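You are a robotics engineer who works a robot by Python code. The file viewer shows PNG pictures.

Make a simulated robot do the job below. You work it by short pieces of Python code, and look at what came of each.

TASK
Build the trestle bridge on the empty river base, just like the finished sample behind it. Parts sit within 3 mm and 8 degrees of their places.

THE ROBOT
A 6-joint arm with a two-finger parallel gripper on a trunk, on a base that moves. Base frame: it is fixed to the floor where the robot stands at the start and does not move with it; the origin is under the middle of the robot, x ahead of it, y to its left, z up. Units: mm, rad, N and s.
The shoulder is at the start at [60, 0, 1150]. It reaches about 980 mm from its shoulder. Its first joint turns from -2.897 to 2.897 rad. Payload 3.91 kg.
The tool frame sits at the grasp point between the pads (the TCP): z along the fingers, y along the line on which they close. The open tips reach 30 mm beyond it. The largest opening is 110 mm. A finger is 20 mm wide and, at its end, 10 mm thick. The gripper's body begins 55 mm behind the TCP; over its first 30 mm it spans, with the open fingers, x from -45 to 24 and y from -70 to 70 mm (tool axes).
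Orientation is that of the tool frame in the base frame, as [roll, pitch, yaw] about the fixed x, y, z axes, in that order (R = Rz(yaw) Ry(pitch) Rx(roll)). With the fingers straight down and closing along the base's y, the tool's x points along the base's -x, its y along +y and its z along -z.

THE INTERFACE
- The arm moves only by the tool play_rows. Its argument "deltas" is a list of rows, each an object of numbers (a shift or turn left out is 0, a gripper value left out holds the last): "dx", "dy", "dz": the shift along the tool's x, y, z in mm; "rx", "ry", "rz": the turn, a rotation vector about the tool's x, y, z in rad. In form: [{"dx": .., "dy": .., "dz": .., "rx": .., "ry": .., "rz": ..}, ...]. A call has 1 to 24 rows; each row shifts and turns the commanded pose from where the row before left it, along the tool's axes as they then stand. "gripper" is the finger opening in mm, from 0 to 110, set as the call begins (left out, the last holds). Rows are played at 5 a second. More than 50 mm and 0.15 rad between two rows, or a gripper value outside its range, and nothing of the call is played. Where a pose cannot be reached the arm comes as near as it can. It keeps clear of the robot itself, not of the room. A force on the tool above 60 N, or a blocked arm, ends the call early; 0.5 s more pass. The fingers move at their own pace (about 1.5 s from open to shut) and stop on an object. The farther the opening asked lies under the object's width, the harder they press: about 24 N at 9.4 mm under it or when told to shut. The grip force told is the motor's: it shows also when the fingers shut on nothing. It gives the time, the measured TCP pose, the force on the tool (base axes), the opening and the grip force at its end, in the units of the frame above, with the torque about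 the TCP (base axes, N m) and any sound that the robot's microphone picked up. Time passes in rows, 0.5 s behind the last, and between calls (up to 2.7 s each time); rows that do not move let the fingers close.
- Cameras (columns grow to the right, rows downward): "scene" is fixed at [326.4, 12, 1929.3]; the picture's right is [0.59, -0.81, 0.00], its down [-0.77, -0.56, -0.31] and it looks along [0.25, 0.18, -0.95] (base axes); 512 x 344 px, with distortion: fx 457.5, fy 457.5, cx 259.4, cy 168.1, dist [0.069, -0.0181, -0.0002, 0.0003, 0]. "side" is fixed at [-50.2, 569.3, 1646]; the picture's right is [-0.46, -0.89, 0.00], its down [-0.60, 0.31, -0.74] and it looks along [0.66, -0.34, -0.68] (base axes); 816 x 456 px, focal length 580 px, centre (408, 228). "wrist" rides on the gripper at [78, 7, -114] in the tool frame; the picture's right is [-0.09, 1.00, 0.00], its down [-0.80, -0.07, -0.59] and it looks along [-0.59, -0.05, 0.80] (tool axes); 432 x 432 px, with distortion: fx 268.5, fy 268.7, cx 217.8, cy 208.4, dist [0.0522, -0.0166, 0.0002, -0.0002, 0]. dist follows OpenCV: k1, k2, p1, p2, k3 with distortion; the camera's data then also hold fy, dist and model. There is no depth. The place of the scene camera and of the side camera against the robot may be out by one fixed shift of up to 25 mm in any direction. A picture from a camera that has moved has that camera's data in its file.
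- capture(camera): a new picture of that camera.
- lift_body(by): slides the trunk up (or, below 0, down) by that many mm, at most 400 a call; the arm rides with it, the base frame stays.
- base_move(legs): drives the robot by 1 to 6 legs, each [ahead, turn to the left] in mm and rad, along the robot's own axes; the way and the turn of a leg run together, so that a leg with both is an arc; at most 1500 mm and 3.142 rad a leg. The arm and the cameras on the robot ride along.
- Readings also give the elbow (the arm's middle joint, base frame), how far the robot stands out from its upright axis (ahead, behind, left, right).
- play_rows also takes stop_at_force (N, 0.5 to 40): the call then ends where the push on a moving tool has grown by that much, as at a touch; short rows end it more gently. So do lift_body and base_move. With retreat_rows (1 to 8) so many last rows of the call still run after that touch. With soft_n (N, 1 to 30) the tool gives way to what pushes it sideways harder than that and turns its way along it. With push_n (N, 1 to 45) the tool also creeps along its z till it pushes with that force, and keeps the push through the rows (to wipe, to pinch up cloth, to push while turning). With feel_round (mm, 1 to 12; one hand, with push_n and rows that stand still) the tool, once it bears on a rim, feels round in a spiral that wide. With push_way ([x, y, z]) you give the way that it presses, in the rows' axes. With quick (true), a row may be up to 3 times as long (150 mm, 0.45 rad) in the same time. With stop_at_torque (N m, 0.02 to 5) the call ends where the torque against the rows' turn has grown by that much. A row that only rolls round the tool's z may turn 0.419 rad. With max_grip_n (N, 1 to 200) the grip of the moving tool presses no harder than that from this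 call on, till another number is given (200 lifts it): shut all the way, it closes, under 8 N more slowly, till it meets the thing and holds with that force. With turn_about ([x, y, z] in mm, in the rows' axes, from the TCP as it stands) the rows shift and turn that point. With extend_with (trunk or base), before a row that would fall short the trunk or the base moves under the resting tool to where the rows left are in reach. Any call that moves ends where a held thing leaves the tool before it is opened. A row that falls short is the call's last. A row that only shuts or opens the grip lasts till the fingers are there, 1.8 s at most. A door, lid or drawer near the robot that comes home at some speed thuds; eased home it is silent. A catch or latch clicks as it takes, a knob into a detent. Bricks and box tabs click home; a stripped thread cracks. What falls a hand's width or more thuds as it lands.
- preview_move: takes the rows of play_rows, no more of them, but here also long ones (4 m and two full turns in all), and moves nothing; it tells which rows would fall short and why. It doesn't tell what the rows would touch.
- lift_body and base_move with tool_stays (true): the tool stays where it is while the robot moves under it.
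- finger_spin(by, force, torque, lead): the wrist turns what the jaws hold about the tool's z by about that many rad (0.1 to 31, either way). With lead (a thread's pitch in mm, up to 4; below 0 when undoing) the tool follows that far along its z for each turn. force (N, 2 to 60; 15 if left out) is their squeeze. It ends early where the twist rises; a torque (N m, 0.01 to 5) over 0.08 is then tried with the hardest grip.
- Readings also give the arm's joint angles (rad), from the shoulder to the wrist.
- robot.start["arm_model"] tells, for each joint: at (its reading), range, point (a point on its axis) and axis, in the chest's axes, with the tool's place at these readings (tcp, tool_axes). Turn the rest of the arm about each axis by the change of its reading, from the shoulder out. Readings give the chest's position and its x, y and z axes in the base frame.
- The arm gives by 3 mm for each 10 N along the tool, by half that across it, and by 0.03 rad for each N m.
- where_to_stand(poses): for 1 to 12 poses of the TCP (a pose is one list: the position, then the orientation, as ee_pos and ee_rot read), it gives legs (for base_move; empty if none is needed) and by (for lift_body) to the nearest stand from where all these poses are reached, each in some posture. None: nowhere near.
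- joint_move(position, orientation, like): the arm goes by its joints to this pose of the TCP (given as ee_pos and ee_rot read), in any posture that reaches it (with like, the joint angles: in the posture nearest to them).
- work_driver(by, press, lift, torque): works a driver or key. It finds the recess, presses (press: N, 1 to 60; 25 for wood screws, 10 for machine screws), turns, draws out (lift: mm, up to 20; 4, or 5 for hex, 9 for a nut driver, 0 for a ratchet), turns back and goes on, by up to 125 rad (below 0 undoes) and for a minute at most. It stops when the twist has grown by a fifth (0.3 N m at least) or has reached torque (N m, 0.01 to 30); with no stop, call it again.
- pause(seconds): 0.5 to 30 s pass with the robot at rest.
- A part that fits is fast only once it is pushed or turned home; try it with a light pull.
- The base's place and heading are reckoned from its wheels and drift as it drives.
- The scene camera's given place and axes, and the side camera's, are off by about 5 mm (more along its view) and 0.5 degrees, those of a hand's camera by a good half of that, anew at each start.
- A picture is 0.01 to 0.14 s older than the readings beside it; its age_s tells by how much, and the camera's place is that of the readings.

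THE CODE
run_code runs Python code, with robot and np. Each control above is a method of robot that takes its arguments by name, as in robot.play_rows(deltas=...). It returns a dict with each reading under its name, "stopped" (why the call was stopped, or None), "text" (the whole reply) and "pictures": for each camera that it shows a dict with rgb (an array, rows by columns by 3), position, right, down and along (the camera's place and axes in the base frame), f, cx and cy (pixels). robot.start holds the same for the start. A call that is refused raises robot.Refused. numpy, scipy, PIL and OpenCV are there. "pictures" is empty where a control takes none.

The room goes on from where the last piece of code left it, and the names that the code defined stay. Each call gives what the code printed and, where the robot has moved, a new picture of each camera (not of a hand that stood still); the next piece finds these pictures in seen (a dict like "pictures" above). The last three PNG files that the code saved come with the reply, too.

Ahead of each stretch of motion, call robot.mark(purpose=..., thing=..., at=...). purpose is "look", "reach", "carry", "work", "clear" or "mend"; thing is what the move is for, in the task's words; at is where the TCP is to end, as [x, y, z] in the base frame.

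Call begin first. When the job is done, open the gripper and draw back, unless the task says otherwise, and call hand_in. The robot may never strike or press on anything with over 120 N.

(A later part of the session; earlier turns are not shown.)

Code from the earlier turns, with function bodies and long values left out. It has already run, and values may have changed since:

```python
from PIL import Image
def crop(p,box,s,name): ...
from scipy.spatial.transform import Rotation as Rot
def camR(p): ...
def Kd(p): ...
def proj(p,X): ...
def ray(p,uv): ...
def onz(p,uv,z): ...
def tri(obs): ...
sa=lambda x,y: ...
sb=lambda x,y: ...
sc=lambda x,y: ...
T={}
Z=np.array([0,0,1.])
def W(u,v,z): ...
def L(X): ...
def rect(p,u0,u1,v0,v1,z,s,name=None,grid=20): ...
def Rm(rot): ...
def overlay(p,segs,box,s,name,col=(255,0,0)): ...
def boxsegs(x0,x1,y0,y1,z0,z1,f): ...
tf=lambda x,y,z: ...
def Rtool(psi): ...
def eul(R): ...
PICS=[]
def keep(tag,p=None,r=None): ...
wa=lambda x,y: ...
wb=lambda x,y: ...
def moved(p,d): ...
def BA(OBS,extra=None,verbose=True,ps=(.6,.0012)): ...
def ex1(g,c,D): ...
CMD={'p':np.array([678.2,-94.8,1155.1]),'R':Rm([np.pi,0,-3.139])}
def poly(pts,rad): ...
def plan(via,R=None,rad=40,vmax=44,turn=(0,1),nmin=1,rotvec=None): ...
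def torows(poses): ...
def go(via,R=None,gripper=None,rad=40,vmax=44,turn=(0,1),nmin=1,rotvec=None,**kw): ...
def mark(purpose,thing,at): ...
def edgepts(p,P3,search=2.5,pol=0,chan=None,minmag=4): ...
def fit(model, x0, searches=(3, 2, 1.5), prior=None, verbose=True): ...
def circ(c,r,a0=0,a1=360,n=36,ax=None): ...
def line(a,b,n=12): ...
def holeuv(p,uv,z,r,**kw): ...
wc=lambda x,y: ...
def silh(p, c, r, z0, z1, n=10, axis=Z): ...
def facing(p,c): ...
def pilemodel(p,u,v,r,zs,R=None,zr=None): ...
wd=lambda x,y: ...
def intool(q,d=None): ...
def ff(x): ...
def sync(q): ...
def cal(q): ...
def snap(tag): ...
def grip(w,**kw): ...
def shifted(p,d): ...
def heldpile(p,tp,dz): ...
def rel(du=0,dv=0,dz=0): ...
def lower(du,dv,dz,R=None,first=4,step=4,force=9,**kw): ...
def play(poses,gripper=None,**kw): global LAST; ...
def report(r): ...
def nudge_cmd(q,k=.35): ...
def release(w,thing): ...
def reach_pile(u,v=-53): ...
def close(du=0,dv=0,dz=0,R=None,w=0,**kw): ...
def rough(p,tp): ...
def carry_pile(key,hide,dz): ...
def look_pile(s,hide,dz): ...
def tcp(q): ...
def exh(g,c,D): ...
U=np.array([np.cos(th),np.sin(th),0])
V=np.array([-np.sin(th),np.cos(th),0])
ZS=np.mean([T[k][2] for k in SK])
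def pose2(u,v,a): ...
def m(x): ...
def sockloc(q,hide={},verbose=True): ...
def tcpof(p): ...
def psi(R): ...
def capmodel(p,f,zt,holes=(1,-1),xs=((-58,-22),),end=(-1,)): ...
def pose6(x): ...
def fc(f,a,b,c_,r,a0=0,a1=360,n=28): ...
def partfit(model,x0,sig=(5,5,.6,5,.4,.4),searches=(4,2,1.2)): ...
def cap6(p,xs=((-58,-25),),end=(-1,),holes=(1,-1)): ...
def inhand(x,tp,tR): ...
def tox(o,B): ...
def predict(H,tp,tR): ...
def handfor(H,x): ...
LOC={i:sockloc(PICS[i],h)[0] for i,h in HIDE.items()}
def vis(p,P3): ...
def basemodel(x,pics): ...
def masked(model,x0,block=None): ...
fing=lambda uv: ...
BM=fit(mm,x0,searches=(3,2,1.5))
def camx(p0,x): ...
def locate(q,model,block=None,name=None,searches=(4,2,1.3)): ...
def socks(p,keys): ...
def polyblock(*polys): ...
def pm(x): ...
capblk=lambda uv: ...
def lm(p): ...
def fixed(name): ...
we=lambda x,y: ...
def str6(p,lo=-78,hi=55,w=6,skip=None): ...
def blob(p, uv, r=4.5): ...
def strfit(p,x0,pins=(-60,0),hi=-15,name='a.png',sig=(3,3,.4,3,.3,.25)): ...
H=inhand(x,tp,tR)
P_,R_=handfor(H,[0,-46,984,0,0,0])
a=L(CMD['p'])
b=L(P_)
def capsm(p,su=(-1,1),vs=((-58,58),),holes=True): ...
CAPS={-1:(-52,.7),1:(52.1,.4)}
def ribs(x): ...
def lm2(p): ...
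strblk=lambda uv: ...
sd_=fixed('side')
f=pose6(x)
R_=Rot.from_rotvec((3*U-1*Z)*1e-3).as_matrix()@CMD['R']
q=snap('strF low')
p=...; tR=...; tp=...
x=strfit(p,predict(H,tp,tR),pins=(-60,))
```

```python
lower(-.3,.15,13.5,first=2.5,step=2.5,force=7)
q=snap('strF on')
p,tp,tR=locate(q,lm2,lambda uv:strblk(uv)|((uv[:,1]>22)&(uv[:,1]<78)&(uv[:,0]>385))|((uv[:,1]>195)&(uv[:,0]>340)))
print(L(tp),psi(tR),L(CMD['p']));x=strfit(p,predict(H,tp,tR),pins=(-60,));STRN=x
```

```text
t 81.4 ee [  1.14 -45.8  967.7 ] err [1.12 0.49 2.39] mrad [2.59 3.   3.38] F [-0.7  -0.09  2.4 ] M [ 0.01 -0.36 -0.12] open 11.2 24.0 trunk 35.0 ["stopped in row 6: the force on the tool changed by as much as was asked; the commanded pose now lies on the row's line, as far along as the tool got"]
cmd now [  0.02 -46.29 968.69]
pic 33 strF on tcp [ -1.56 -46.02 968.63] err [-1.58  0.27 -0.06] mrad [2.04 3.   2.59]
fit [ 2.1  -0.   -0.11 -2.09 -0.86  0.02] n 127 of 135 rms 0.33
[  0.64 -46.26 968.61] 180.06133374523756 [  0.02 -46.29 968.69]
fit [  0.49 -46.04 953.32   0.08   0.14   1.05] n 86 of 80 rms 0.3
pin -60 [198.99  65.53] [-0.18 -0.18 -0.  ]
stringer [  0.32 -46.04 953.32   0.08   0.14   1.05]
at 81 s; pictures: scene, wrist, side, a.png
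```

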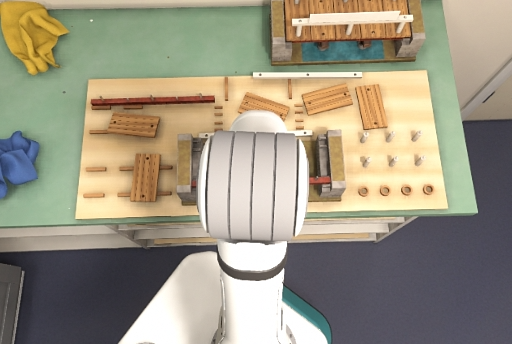

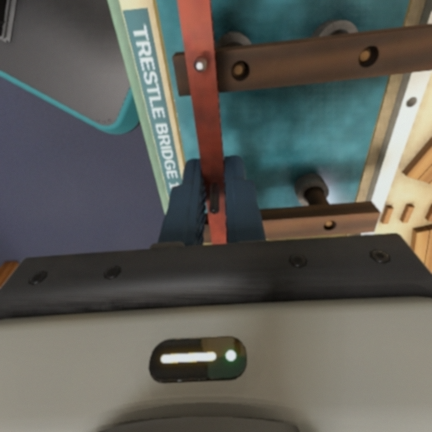

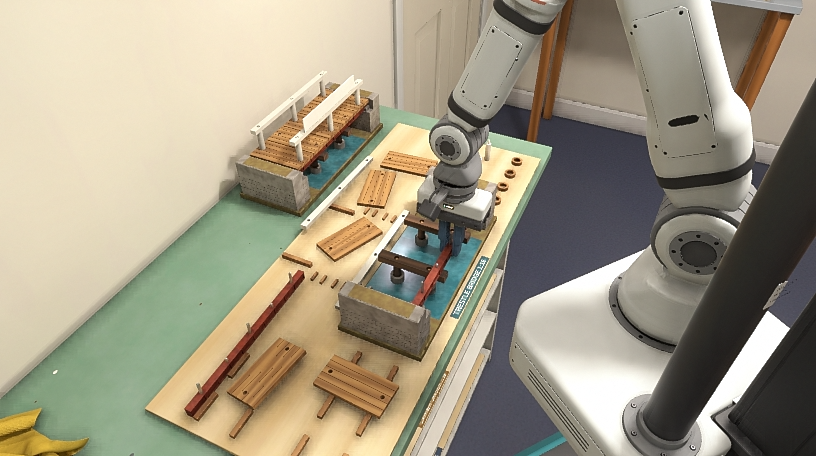

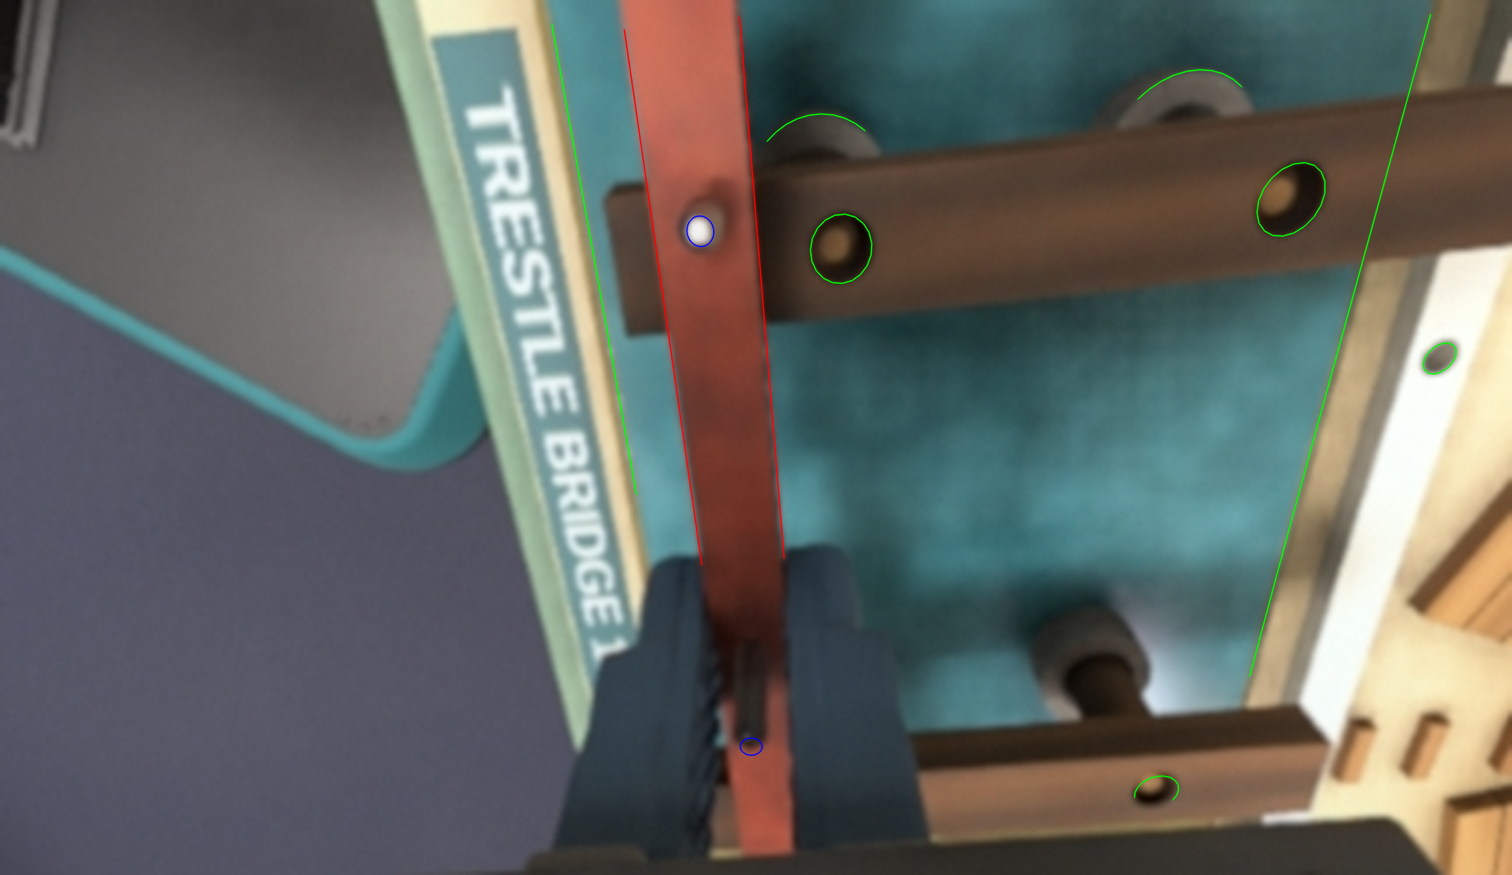

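```python
LOC[33]=p
LOC[31]=locate(PICS[31],lm2,lambda uv:strblk(uv)|((uv[:,1]>22)&(uv[:,1]<68)&(uv[:,0]>365))|((uv[:,1]>180)&(uv[:,0]>335)&(uv[:,0]<350)))[0]
Image.fromarray(np.concatenate([rect(LOC[31],-60,60,60,125,882,10,None,10),rect(LOC[31],-60,60,60,125,876.7,10,None,10)],0)).save('b.png')
release(19.5,'stringer')
q=snap('strN free');p,tp,tR=locate(q,lm2,lambda uv:strblk(uv)|((uv[:,1]>22)&(uv[:,1]<78)&(uv[:,0]>385))|((uv[:,1]>195)&(uv[:,0]>340)))
x=strfit(p,[.3,-46,952,0,0,0],pins=(-60,),sig=(3,3,.05,3,.02,.02));STRN=x
a=L(CMD['p'])
mark('reach','rail',W(-9,97.4,900))
go([W(a[0],a[1],1022),W(-9,97.4,1022),W(-9,97.4,922)],Rtool(180.1),rad=[22,60])
q=snap('railN pre');crop(q,(80,0,380,250),5,'a.png')
```

```text
fit [-0.19  0.41 -0.69 -2.15 -1.21 -0.28] n 165 of 163 rms 0.31
t 82.0 ee [  1.28 -45.78 967.4 ] err [ 1.26  0.51 -1.29] mrad [0.59 3.   3.38] F [-0.58 -1.07 -0.2 ] M [-0.02 -0.02  0.04] open 19.3 0.0 trunk 35.0 ['mean force: [-0.02, -0.13, 0.54]']
pic 34 strN free tcp [ -1.48 -45.92 968.46] err [-1.5   0.37 -0.23] mrad [1.3  2.72 2.12]
fit [ 2.14 -0.08 -0.15 -1.95 -0.47  0.5 ] n 132 of 134 rms 0.31
fit [  0.31 -46.19 952.03   0.05  -0.     0.  ] n 86 of 80 rms 0.35
pin -60 [198.93  65.51] [ 0.55 -0.2   0.  ]
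stringer [  0.85 -46.19 952.03   0.05  -0.     0.  ]
t 84.3 ee [ -9.42  95.45 920.8 ] err [-0.42 -1.95 -1.2 ] mrad [-0.41  2.   -1.9 ] F [0.62 0.79 0.3 ] M [0.02 0.01 0.01] open 19.3 0.1 trunk 35.0 []
pic 35 railN pre tcp [-10.57  94.61 922.07] err [-1.57 -2.79  0.07] mrad [ 1.57  0.23 -1.03]
at 84 s; pictures: scene, wrist, side, b.png, a.png
```

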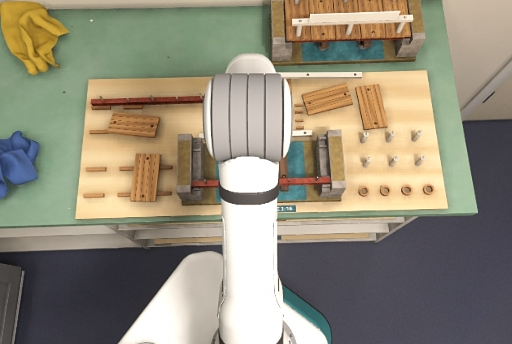

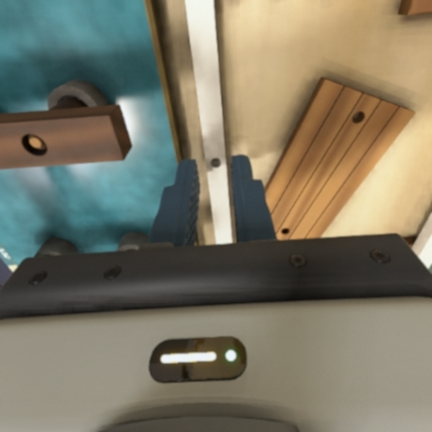

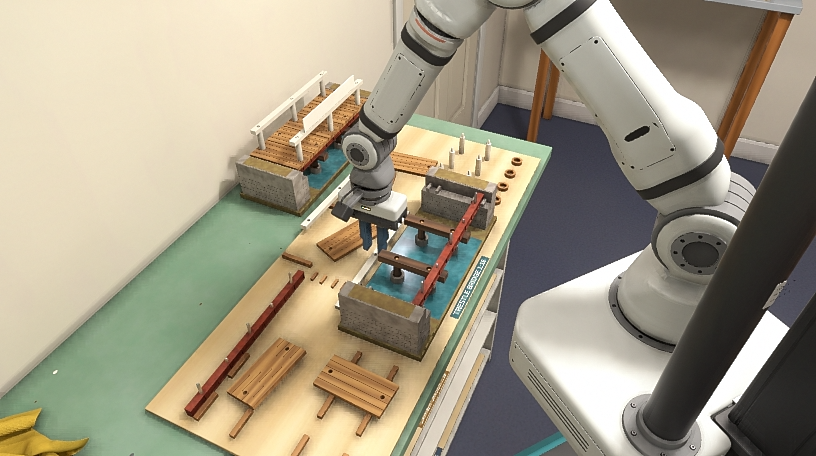

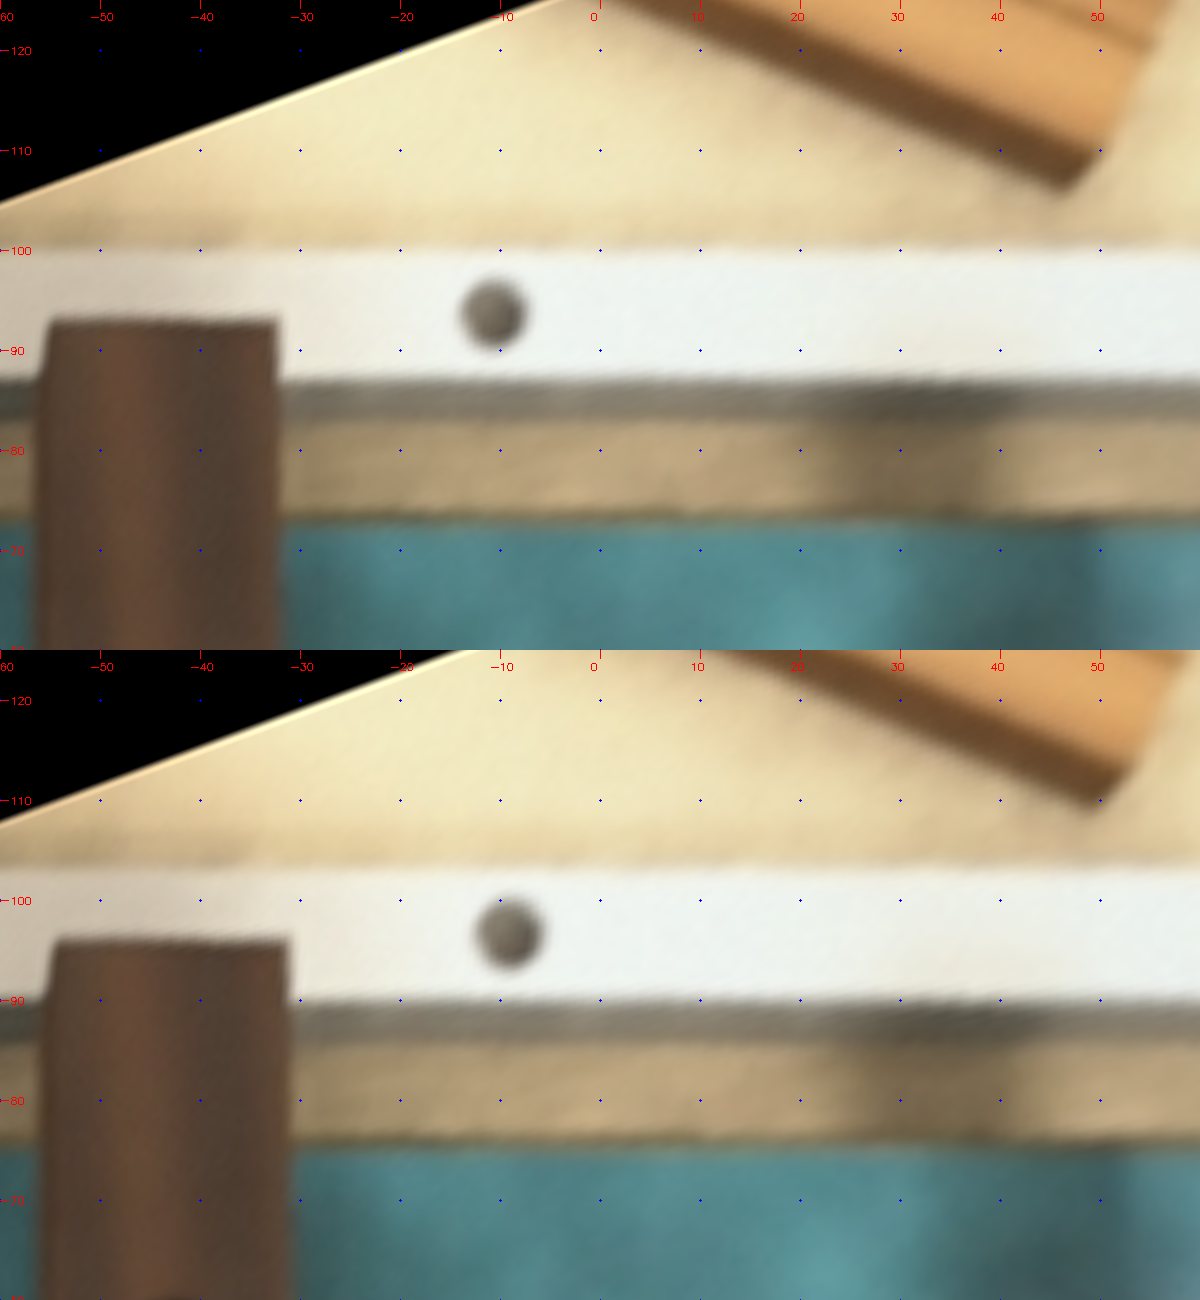

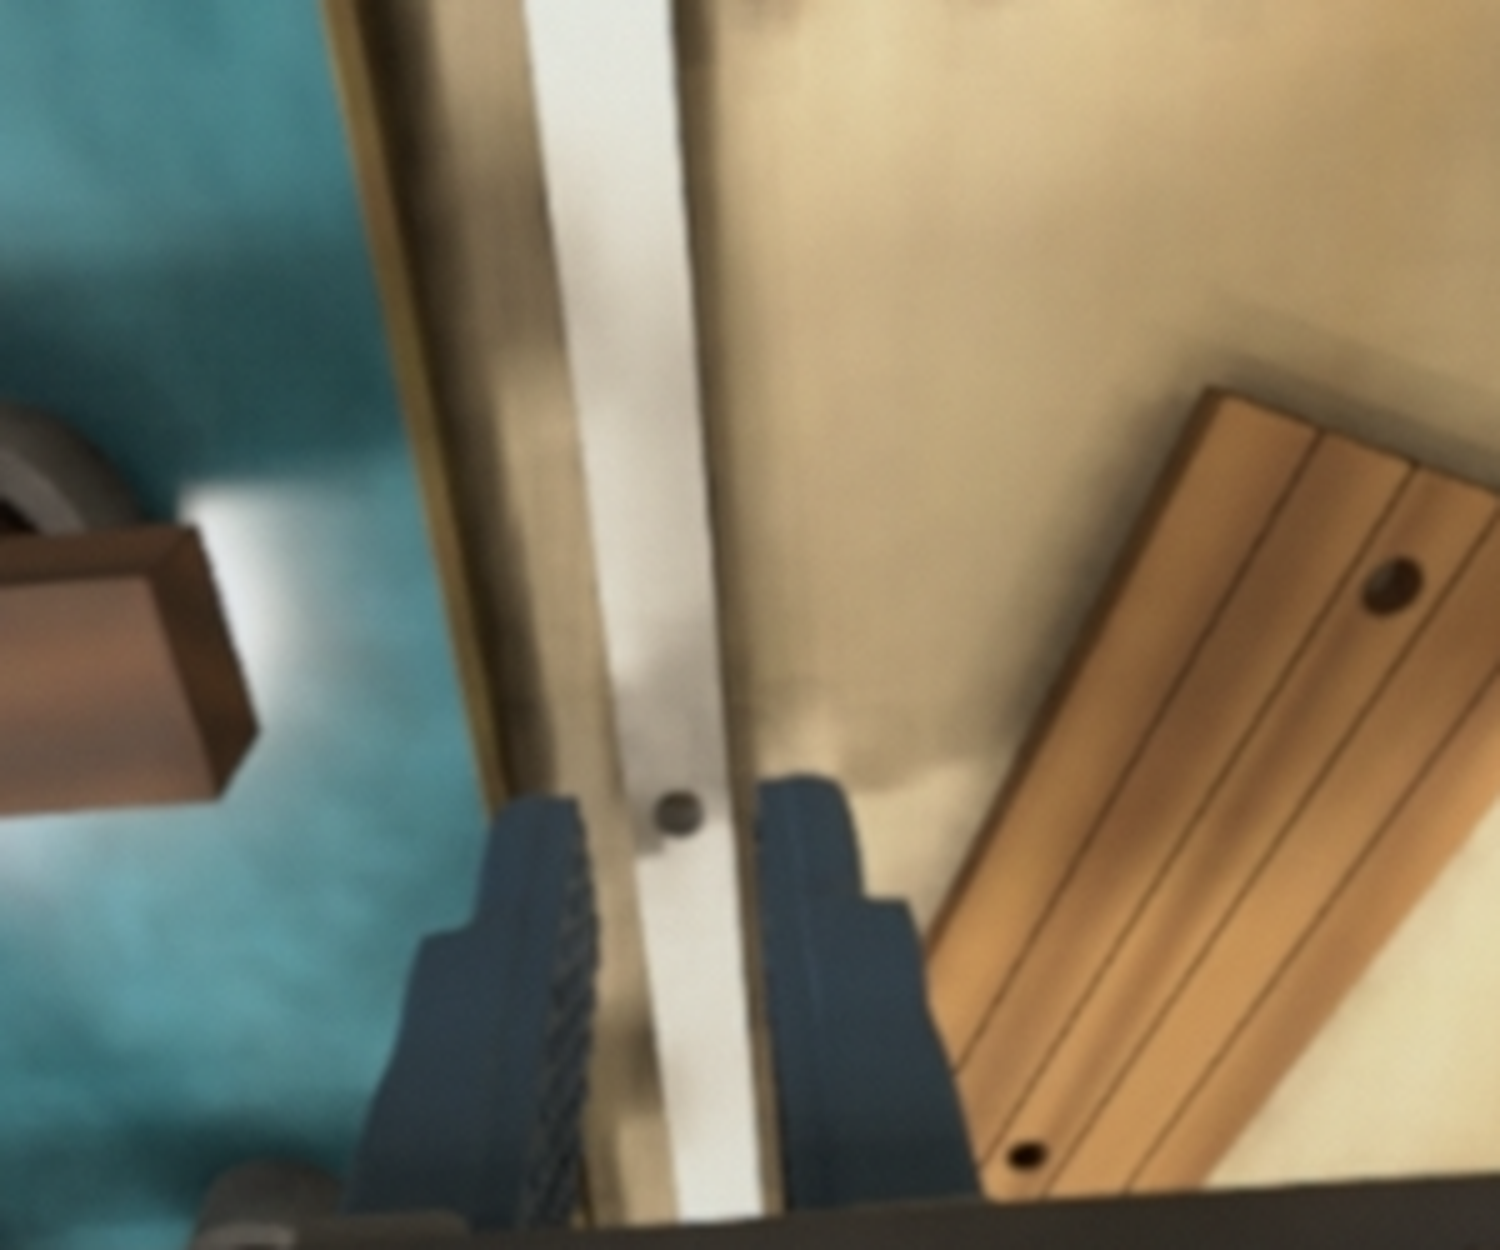

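```python
def rail6(p,lo=-76,hi=-15,w=6.5):
    return lambda f:[(p,line(f(lo,s*w,0),f(hi,s*w,0),40),dict(chan=[0,0,1],minmag=5)) for s in(1,-1)]+[(p,fc(f,0,0,0,3.05,n=20))]
p=cal(PICS[35]);x=partfit(rail6(p,hi=40),[-9,96.4,876.7,0,0,0],sig=(4,4,.1,2,.05,.05));print(L(tcp(PICS[35])[0]))
lower(0,-.5,21.7,first=5,step=5,force=6)
grip(0)
q=snap('railN held');p=cal(q);tp,tR=tcp(q)
x=partfit(rail6(p),[-9,96.6,876.7,0,0,0],sig=(4,4,.4,2,.1,.1));H=inhand(x,tp,tR);print(H[0],Rot.from_matrix(H[1]).as_euler('xyz',degrees=True))
overlay(p,[k[1] for k in rail6(p)(pose6(x))],(80,0,380,250),4,'a.png');
```

```text
fit [ -9.31  95.14 877.45   0.03  -0.     0.01] n 104 of 100 rms 0.3
[-10.57  94.61 922.07]
t 85.7 ee [ -9.11  96.98 900.7 ] err [-0.11  0.08  0.4 ] mrad [-0.41  2.   -1.9 ] F [ 0.24 -0.18  0.6 ] M [-0.02  0.01  0.02] open 19.3 0.0 trunk 35.0 []
t 86.5 ee [ -9.07  96.7  900.7 ] err [-0.07 -0.2   0.4 ] mrad [-0.41  2.   -1.9 ] F [ 0.67 -0.27 -0.5 ] M [-0.01 -0.01 -0.02] open 12.5 23.5 trunk 35.0 ['mean force: [-0.04, 0.05, 0.22]']
pic 36 railN held tcp [ -9.68  96.35 899.86] err [-0.68 -0.55 -0.44] mrad [ 1.54  1.7  -2.27]
fit [-10.67  96.57 878.88  -0.03  -0.     0.  ] n 103 of 100 rms 0.29
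[ 0.96  0.19 20.97] [ 179.91    0.09 -180.  ]
at 87 s; pictures: scene, wrist, side, a.png
```

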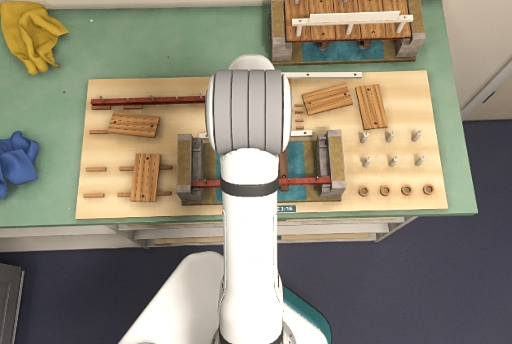

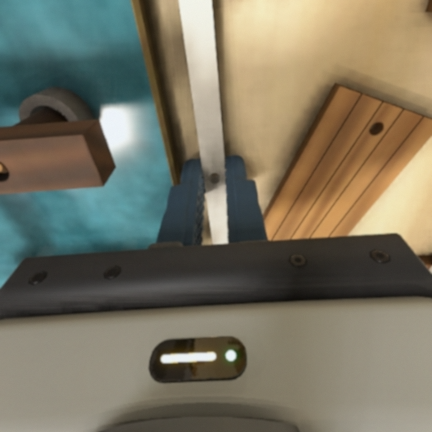

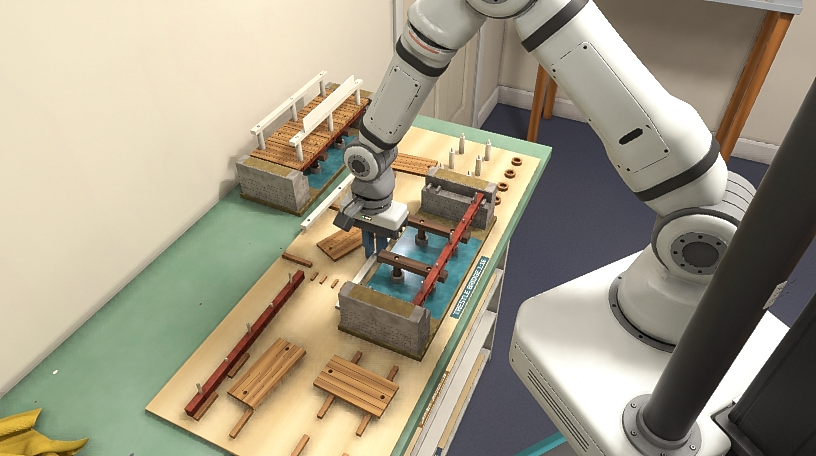

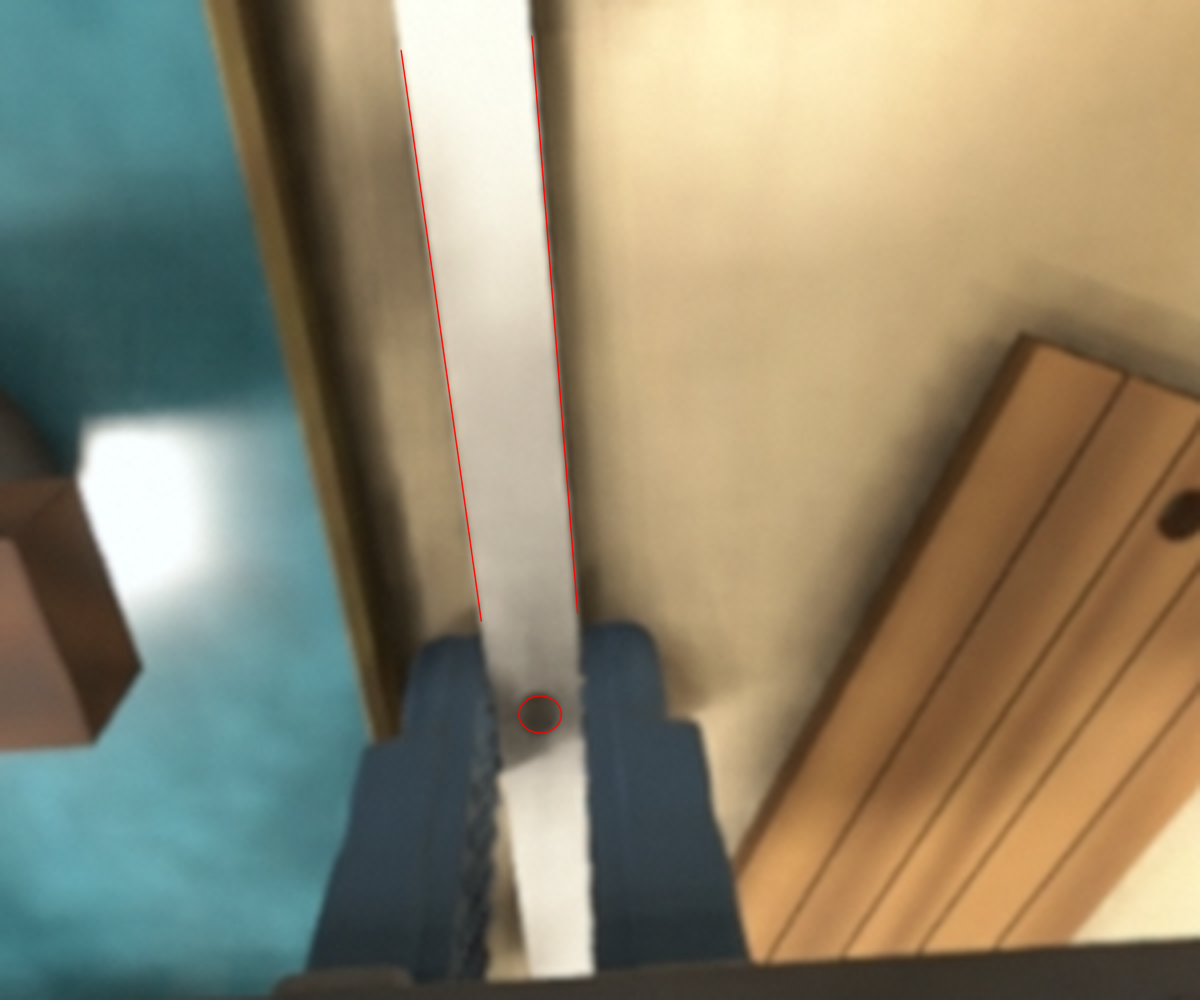

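```python
a=L(CMD['p'])
mark('carry','rail',W(-250,232,900))
go([W(a[0],a[1],965),W(-250,232,965),W(-250,232,907)],Rtool(180),rad=[40,35])
lower(0,0,9,first=2.5,step=2.5,force=4)
release(19.5,'rail')
q=snap('railN aside');p=cal(q);tp,tR=tcp(q)
x=partfit(rail6(p,w=6.65),[-250,232,876.7,0,0,0],sig=(4,4,.05,2,.05,.05));RAILN=x
def m(x):
    f=pose6([-260,x[0],884.7,x[1],0,0]);return [(p,line(f(-62,-6.1,0),f(5,-6.1,0),30),dict(chan=[1,-1.2,0],minmag=5)),(p,line(f(-62,6.1,0),f(-5,6.1,0),30),dict(chan=[1,0,0],minmag=5))]
y=fit(m,[191.8,.5],searches=(4,2,1.2))
overlay(p,[k[1] for k in m(y)]+[k[1] for k in rail6(p)(pose6(x))],(0,0,432,250),3.5,'a.png');
```

```text
t 89.2 ee [-250.07  230.44  905.  ] err [-0.07 -1.56 -2.  ] mrad [-1.59  0.   -0.16] F [ 0.59 -0.71 -1.2 ] M [-0.   -0.02 -0.01] open 12.5 24.1 trunk 35.0 []
t 90.8 ee [-249.64  232.13  899.2 ] err [0.36 0.13 1.2 ] mrad [-1.59  0.   -0.16] F [0.9  0.18 2.  ] M [ 0.03 -0.02 -0.03] open 12.5 23.6 trunk 35.0 ["stopped in row 4: the force on the tool changed by as much as was asked; the commanded pose now lies on the row's line, as far along as the tool got"]
cmd now [-250.    232.    900.21]
t 91.6 ee [-250.14  231.    899.  ] err [-0.14 -1.   -1.21] mrad [-1.59  0.   -0.16] F [0.81 0.38 0.5 ] M [-0.02  0.   -0.04] open 19.6 0.1 trunk 35.0 ['mean force: [-0.04, -0.14, 0.71]']
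pic 37 railN aside tcp [-250.24  230.69  899.95] err [-0.24 -1.31 -0.26] mrad [-4.05  1.06  1.05]
fit [-249.88  231.3   876.69    0.11    0.     -0.01] n 106 of 100 rms 0.17
fit [191.89   0.78] n 59 of 60 rms 0.22
at 92 s; pictures: scene, wrist, side, a.png
```

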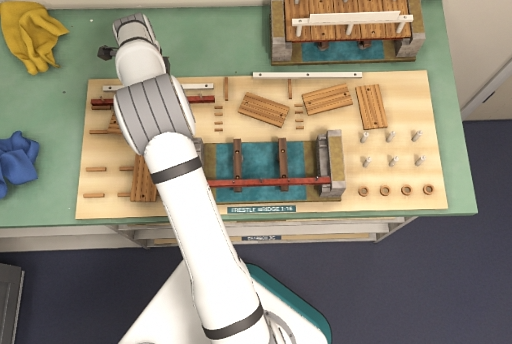

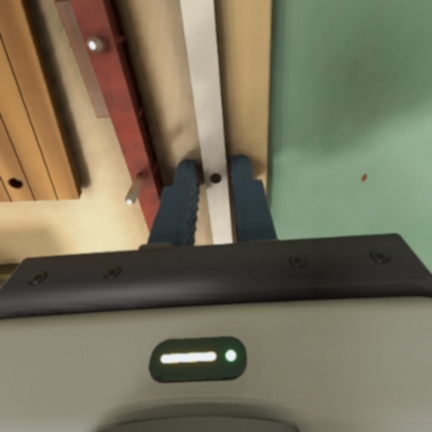

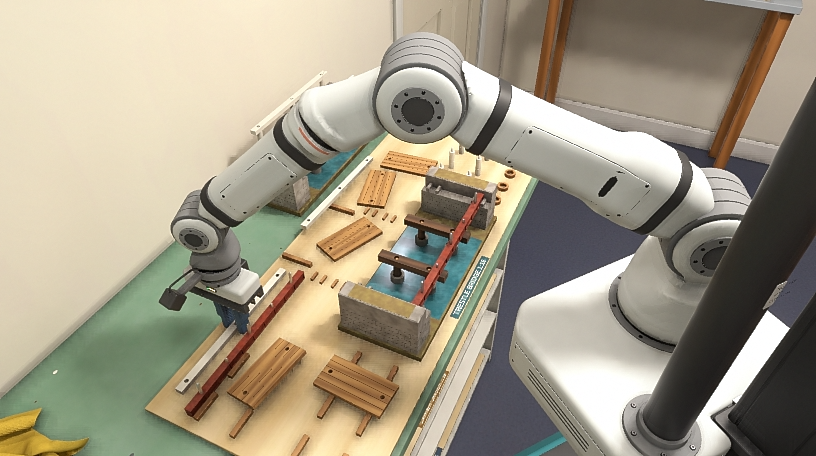

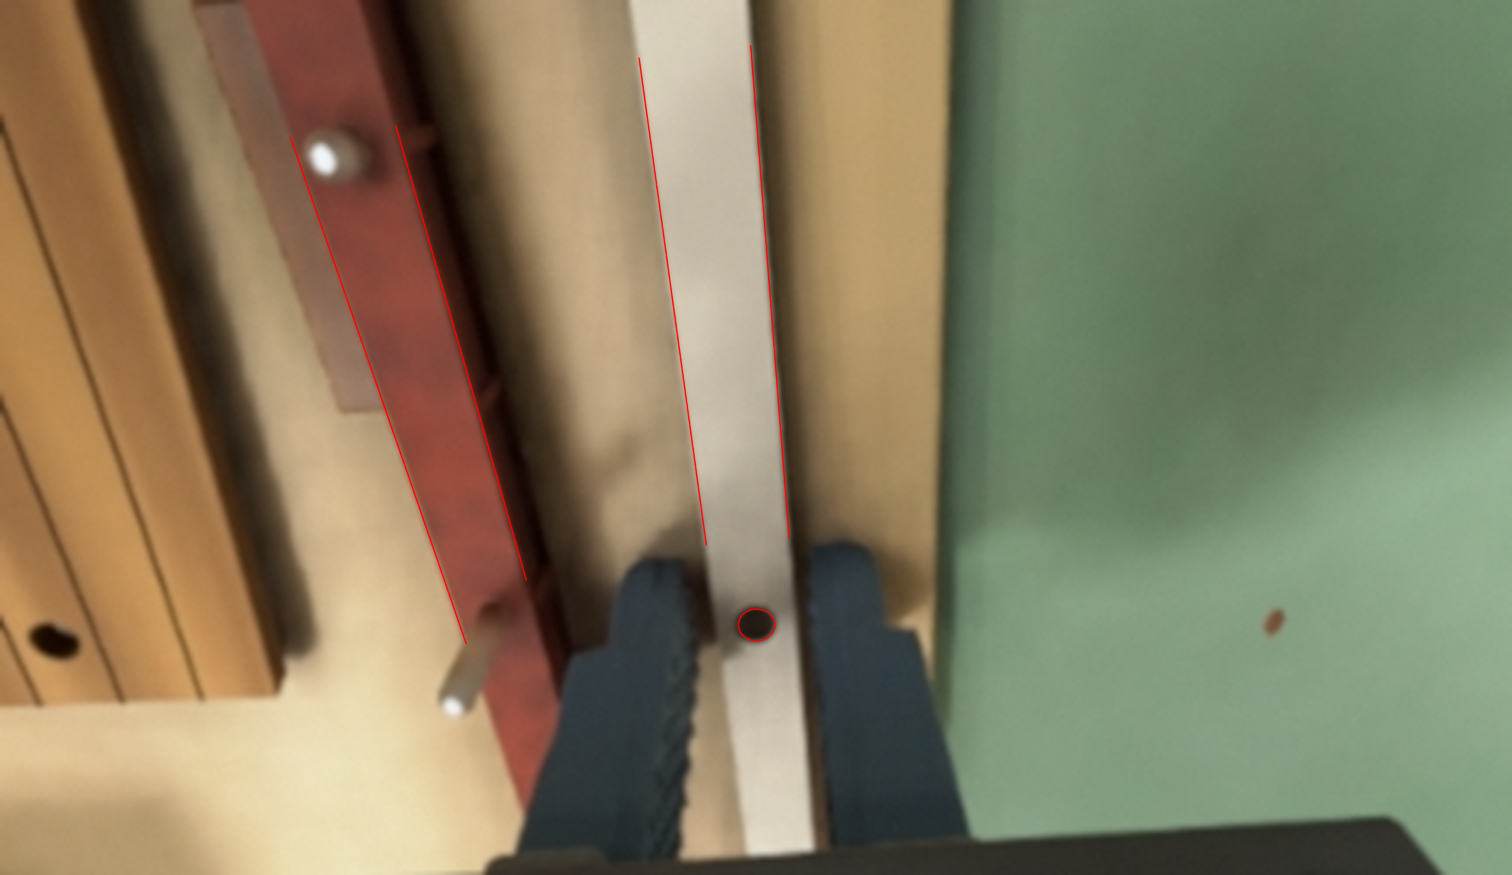

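```python
a=L(CMD['p'])
mark('reach','stringer',W(-260,192.2,901.5))
go([W(a[0],a[1],955),W(-260,192.2,955),W(-260,192.2,901.5)],Rtool(180.7),gripper=25,rad=14,vmax=26)
q=snap('str2 at');p=cal(q);tp,tR=tcp(q)
x=strfit(p,[-260,192,884.7,.7,0,0],pins=(-60,),sig=(3,3,.05,3,.02,.02));e=x[:2]-L(tp)[:2];print(e)
assert abs(e).max()<3
grip(0)
q=snap('str2 held');p=cal(q);tp,tR=tcp(q)
zt=884.7+(L(tp)[2]-L(CMD['p'])[2]+.7)*.6
x=strfit(p,[x[0],L(tp)[1],zt,psi(tR)-180,0,0],pins=(-60,),sig=(3,3,.05,3,.02,.02),name='b.png');H=inhand(x,tp,tR);print(H[0],Rot.from_matrix(H[1]).as_euler('xyz',degrees=True))
P_,R_=handfor(H,[.3,46,984,0,0,0]);a=L(CMD['p']);b=L(P_);print(b,psi(R_))
mark('carry','stringer',P_-32*Z)
go([W(a[0],a[1],1022),W(b[0],b[1],1022),P_],Rot.from_rotvec(-2.5e-3*V).as_matrix()@Rtool(psi(R_)),rad=[45,24],turn=(.25,.8))
q=snap('str2 over');crop(q,(0,0,432,250),3.5,'a.png')
```

```text
t 93.7 ee [-258.36  191.96  899.3 ] err [ 1.64 -0.24 -2.2 ] mrad [-0.59 -0.01 -5.37] F [0.76 0.16 0.3 ] M [ 0.01  0.01 -0.01] open 25.5 0.1 trunk 35.0 []
pic 38 str2 at tcp [-260.66  190.26  901.25] err [-0.66 -1.94 -0.25] mrad [-1.96  2.07 -3.05]
fit [-259.98  191.1   884.71    0.46   -0.      0.  ] n 69 of 80 rms 0.29
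pin -60 [200.48  63.36] [-1.19 -0.43 -0.  ]
stringer [-261.18  191.09  884.71    0.46   -0.      0.  ]
[-0.52  0.82]
t 94.5 ee [-258.47  192.31  899.6 ] err [ 1.53  0.11 -1.9 ] mrad [-0.61  1.99 -5.37] F [-0.86  0.04  0.6 ] M [-0.06 -0.08 -0.02] open 11.0 24.0 trunk 35.0 ['mean force: [0.12, -0.12, -0.15]']
pic 39 str2 held tcp [-260.77  190.57  901.56] err [-0.77 -1.63  0.06] mrad [-2.39  2.05 -2.91]
fit [-261.17  190.67  885.17    0.59   -0.      0.  ] n 76 of 80 rms 0.34
pin -60 [198.49  63.64] [-0.1  -0.37 -0.  ]
stringer [-261.28  190.67  885.17    0.59   -0.      0.  ]
[ 0.47  0.14 16.39] [-179.87    0.12  179.94]
[   0.81   45.9  1000.39] 179.94286170072795
t 97.5 ee [  0.83  45.77 999.  ] err [ 0.02 -0.13 -1.39] mrad [ 0.59 -1.5   0.84] F [ 0.37 -0.67 -0.7 ] M [ 0.03 -0.03  0.02] open 10.9 24.4 trunk 35.0 []
pic 40 str2 over tcp [ -0.66  44.24 999.77] err [-1.46 -1.66 -0.61] mrad [ 1.06 -2.37  2.35]
at 98 s; pictures: scene, wrist, side, b.png, a.png
```

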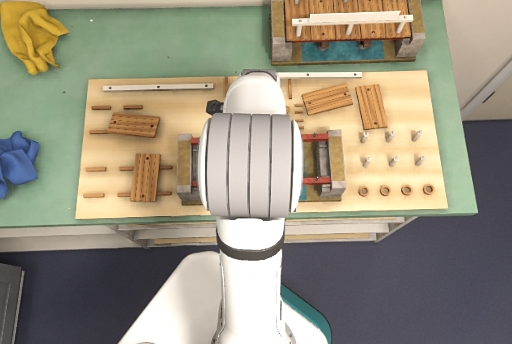

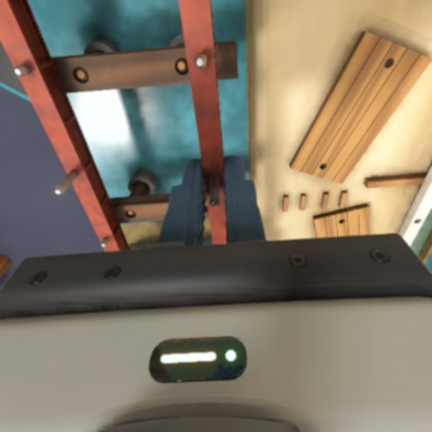

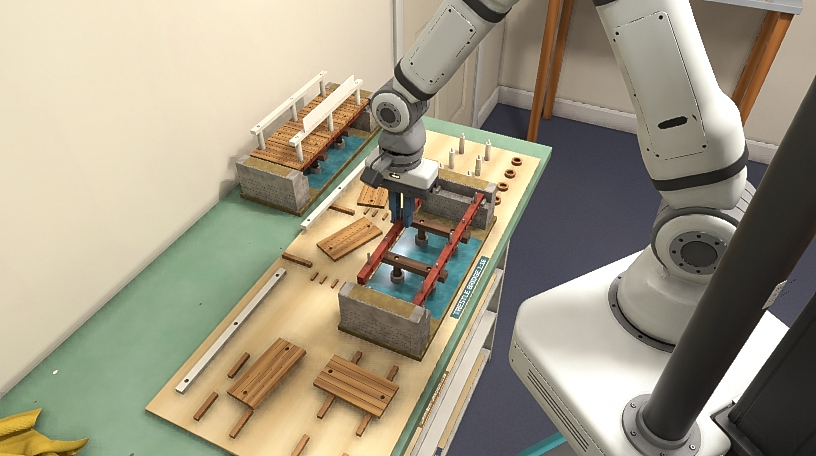

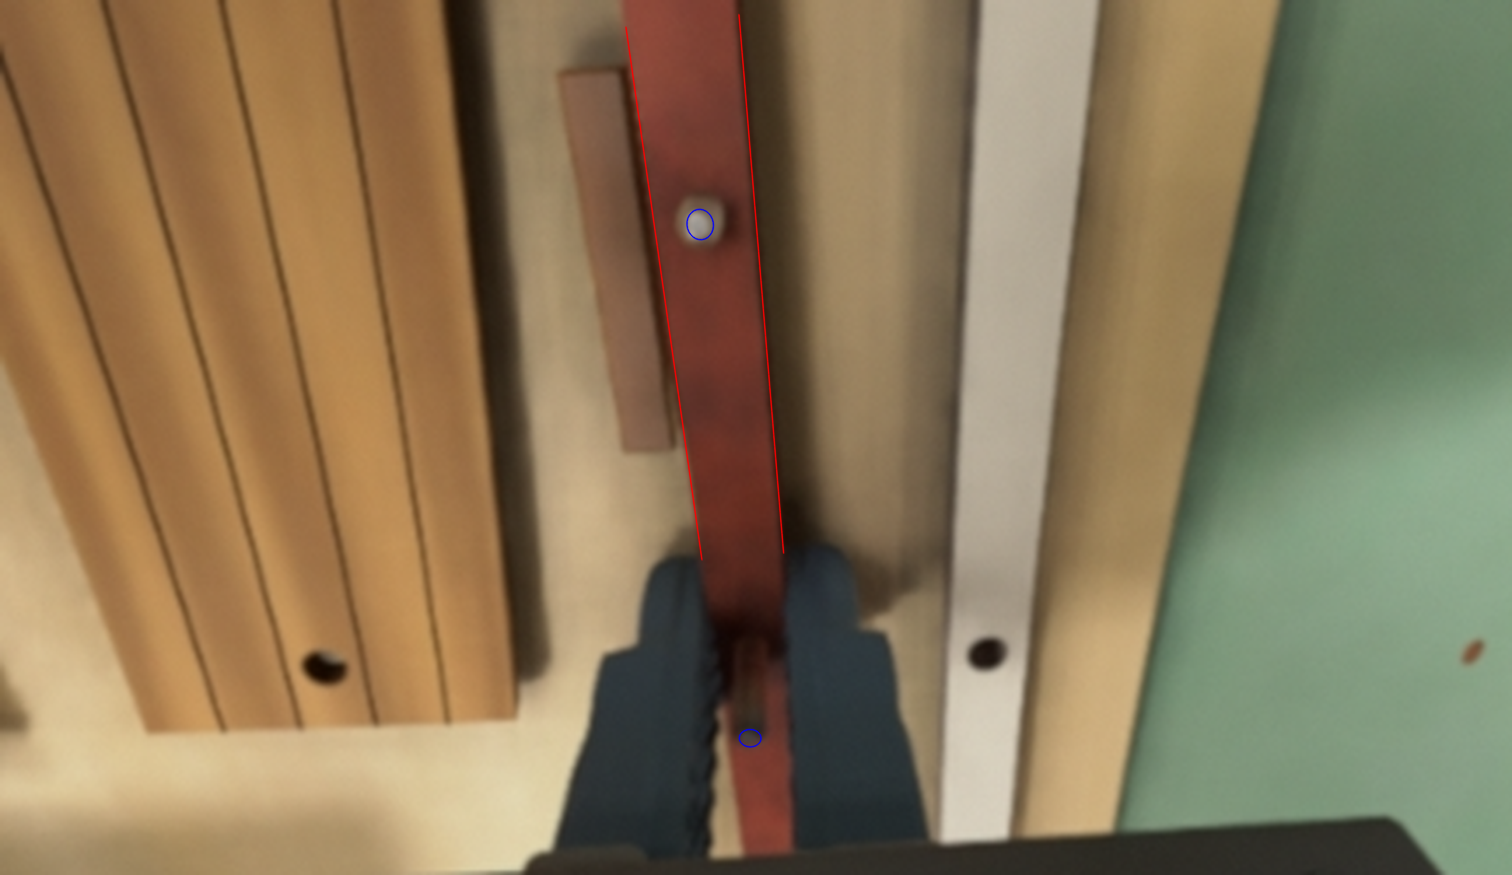

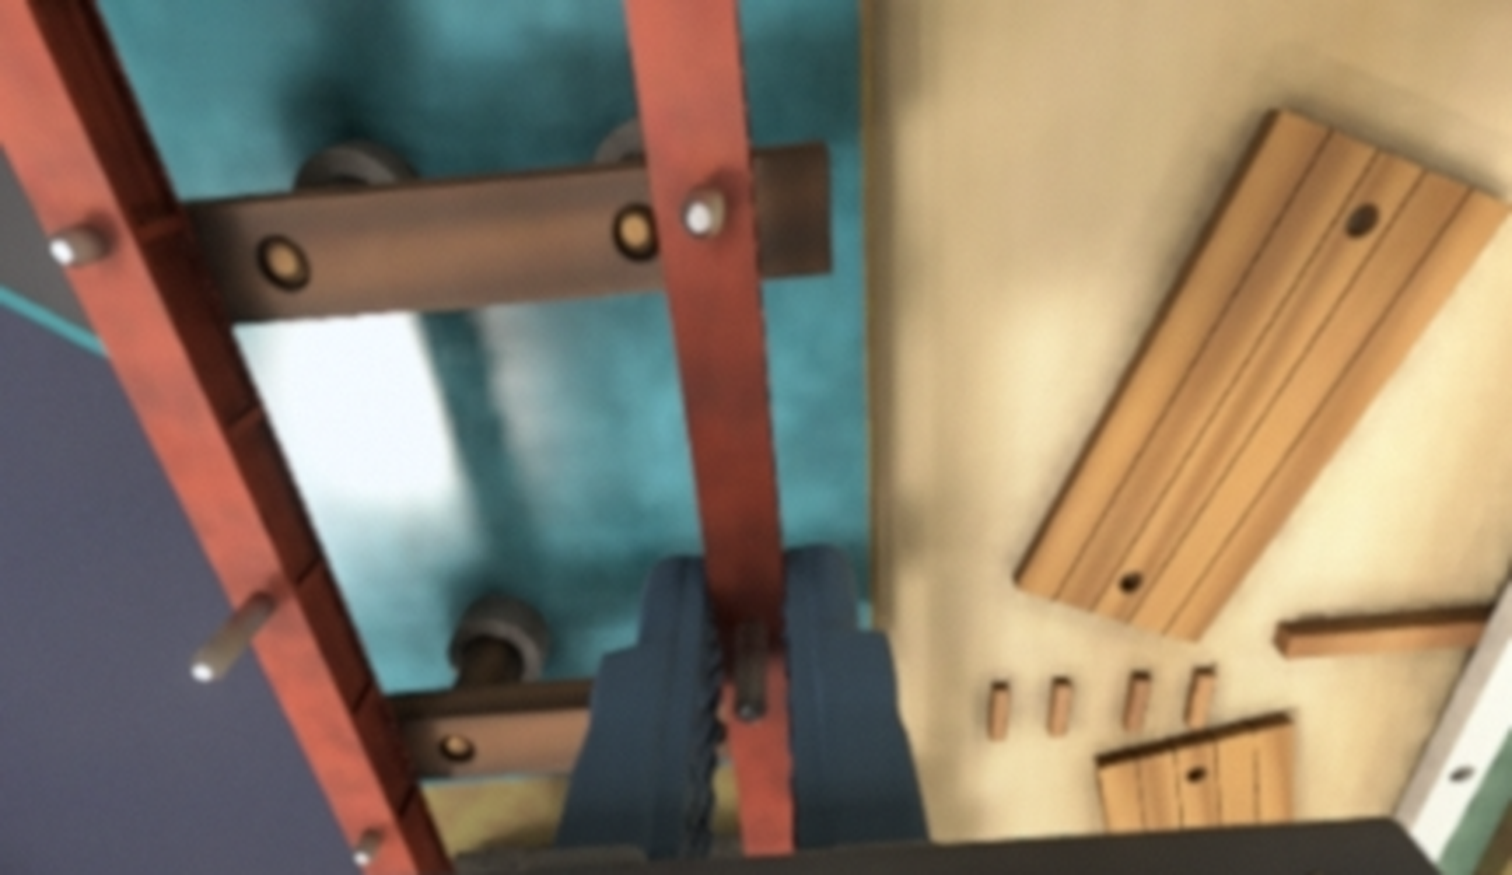

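```python
def lm3(p):
    M=[(p,line(W(-75,72.47,882.13),W(40,72.47,882.13),50),dict(chan=[1,0,-1],minmag=15))]
    M+=capsm(p)+[(p,circ(W(-52,-30,ZS),12.6,140,220,10),dict(chan=[1,0,0],minmag=10))]+[(p,circ(T[k],3.05,n=16)) for k in()]
    f=pose6([0,-46.15,952,.05,0,0]);M+=[(p,line(f(-70,-6.1,0),f(60,-6.1,0),40),dict(chan=[1,-1.2,0],minmag=10)),(p,line(f(-70,6.1,0),f(60,6.1,0),40),dict(chan=[1,0,0],minmag=10))]
    return M
q=PICS[40];p,tp,tR=locate(q,lm3,strblk);print(L(tp),psi(tR),L(CMD['p']));xp=predict(H,tp,tR);print(xp)
f=pose6(xp);sd_=fixed('side');sc_=fixed('scene')
def strsegs(f):return [[f(s*150,-6,0),f(s*150,6,0),f(s*150,6,-16),f(s*150,-6,-16),f(s*150,-6,0),f(0,-6,0)] for s in(1,-1)]+[[f(s,0,0),f(s,0,25 if s%120==0 else 8)] for s in(-120,-60,0,60,120)]
overlay(sd_,strsegs(f),(340,170,480,300),9,'a.png')
Image.fromarray(np.concatenate([np.array(Image.fromarray(PICS[i]['rgb'][0:250,170:260]).resize((450,1250),Image.LANCZOS)) for i in(39,40,31)],1)).save('b.png')
overlay(sc_,strsegs(f),(170,125,350,205),9,'c.png');
```

```text
fit [ 0.8  -0.17 -2.99  5.89 -2.26  0.43] n 142 of 183 rms 0.34
[  0.4   44.75 996.91] 180.1002960940178 [   0.81   45.9  1000.39]
[  0.04  45.   980.53   0.16   0.53  -0.53]
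at 98 s; pictures: a.png, b.png, c.png
```

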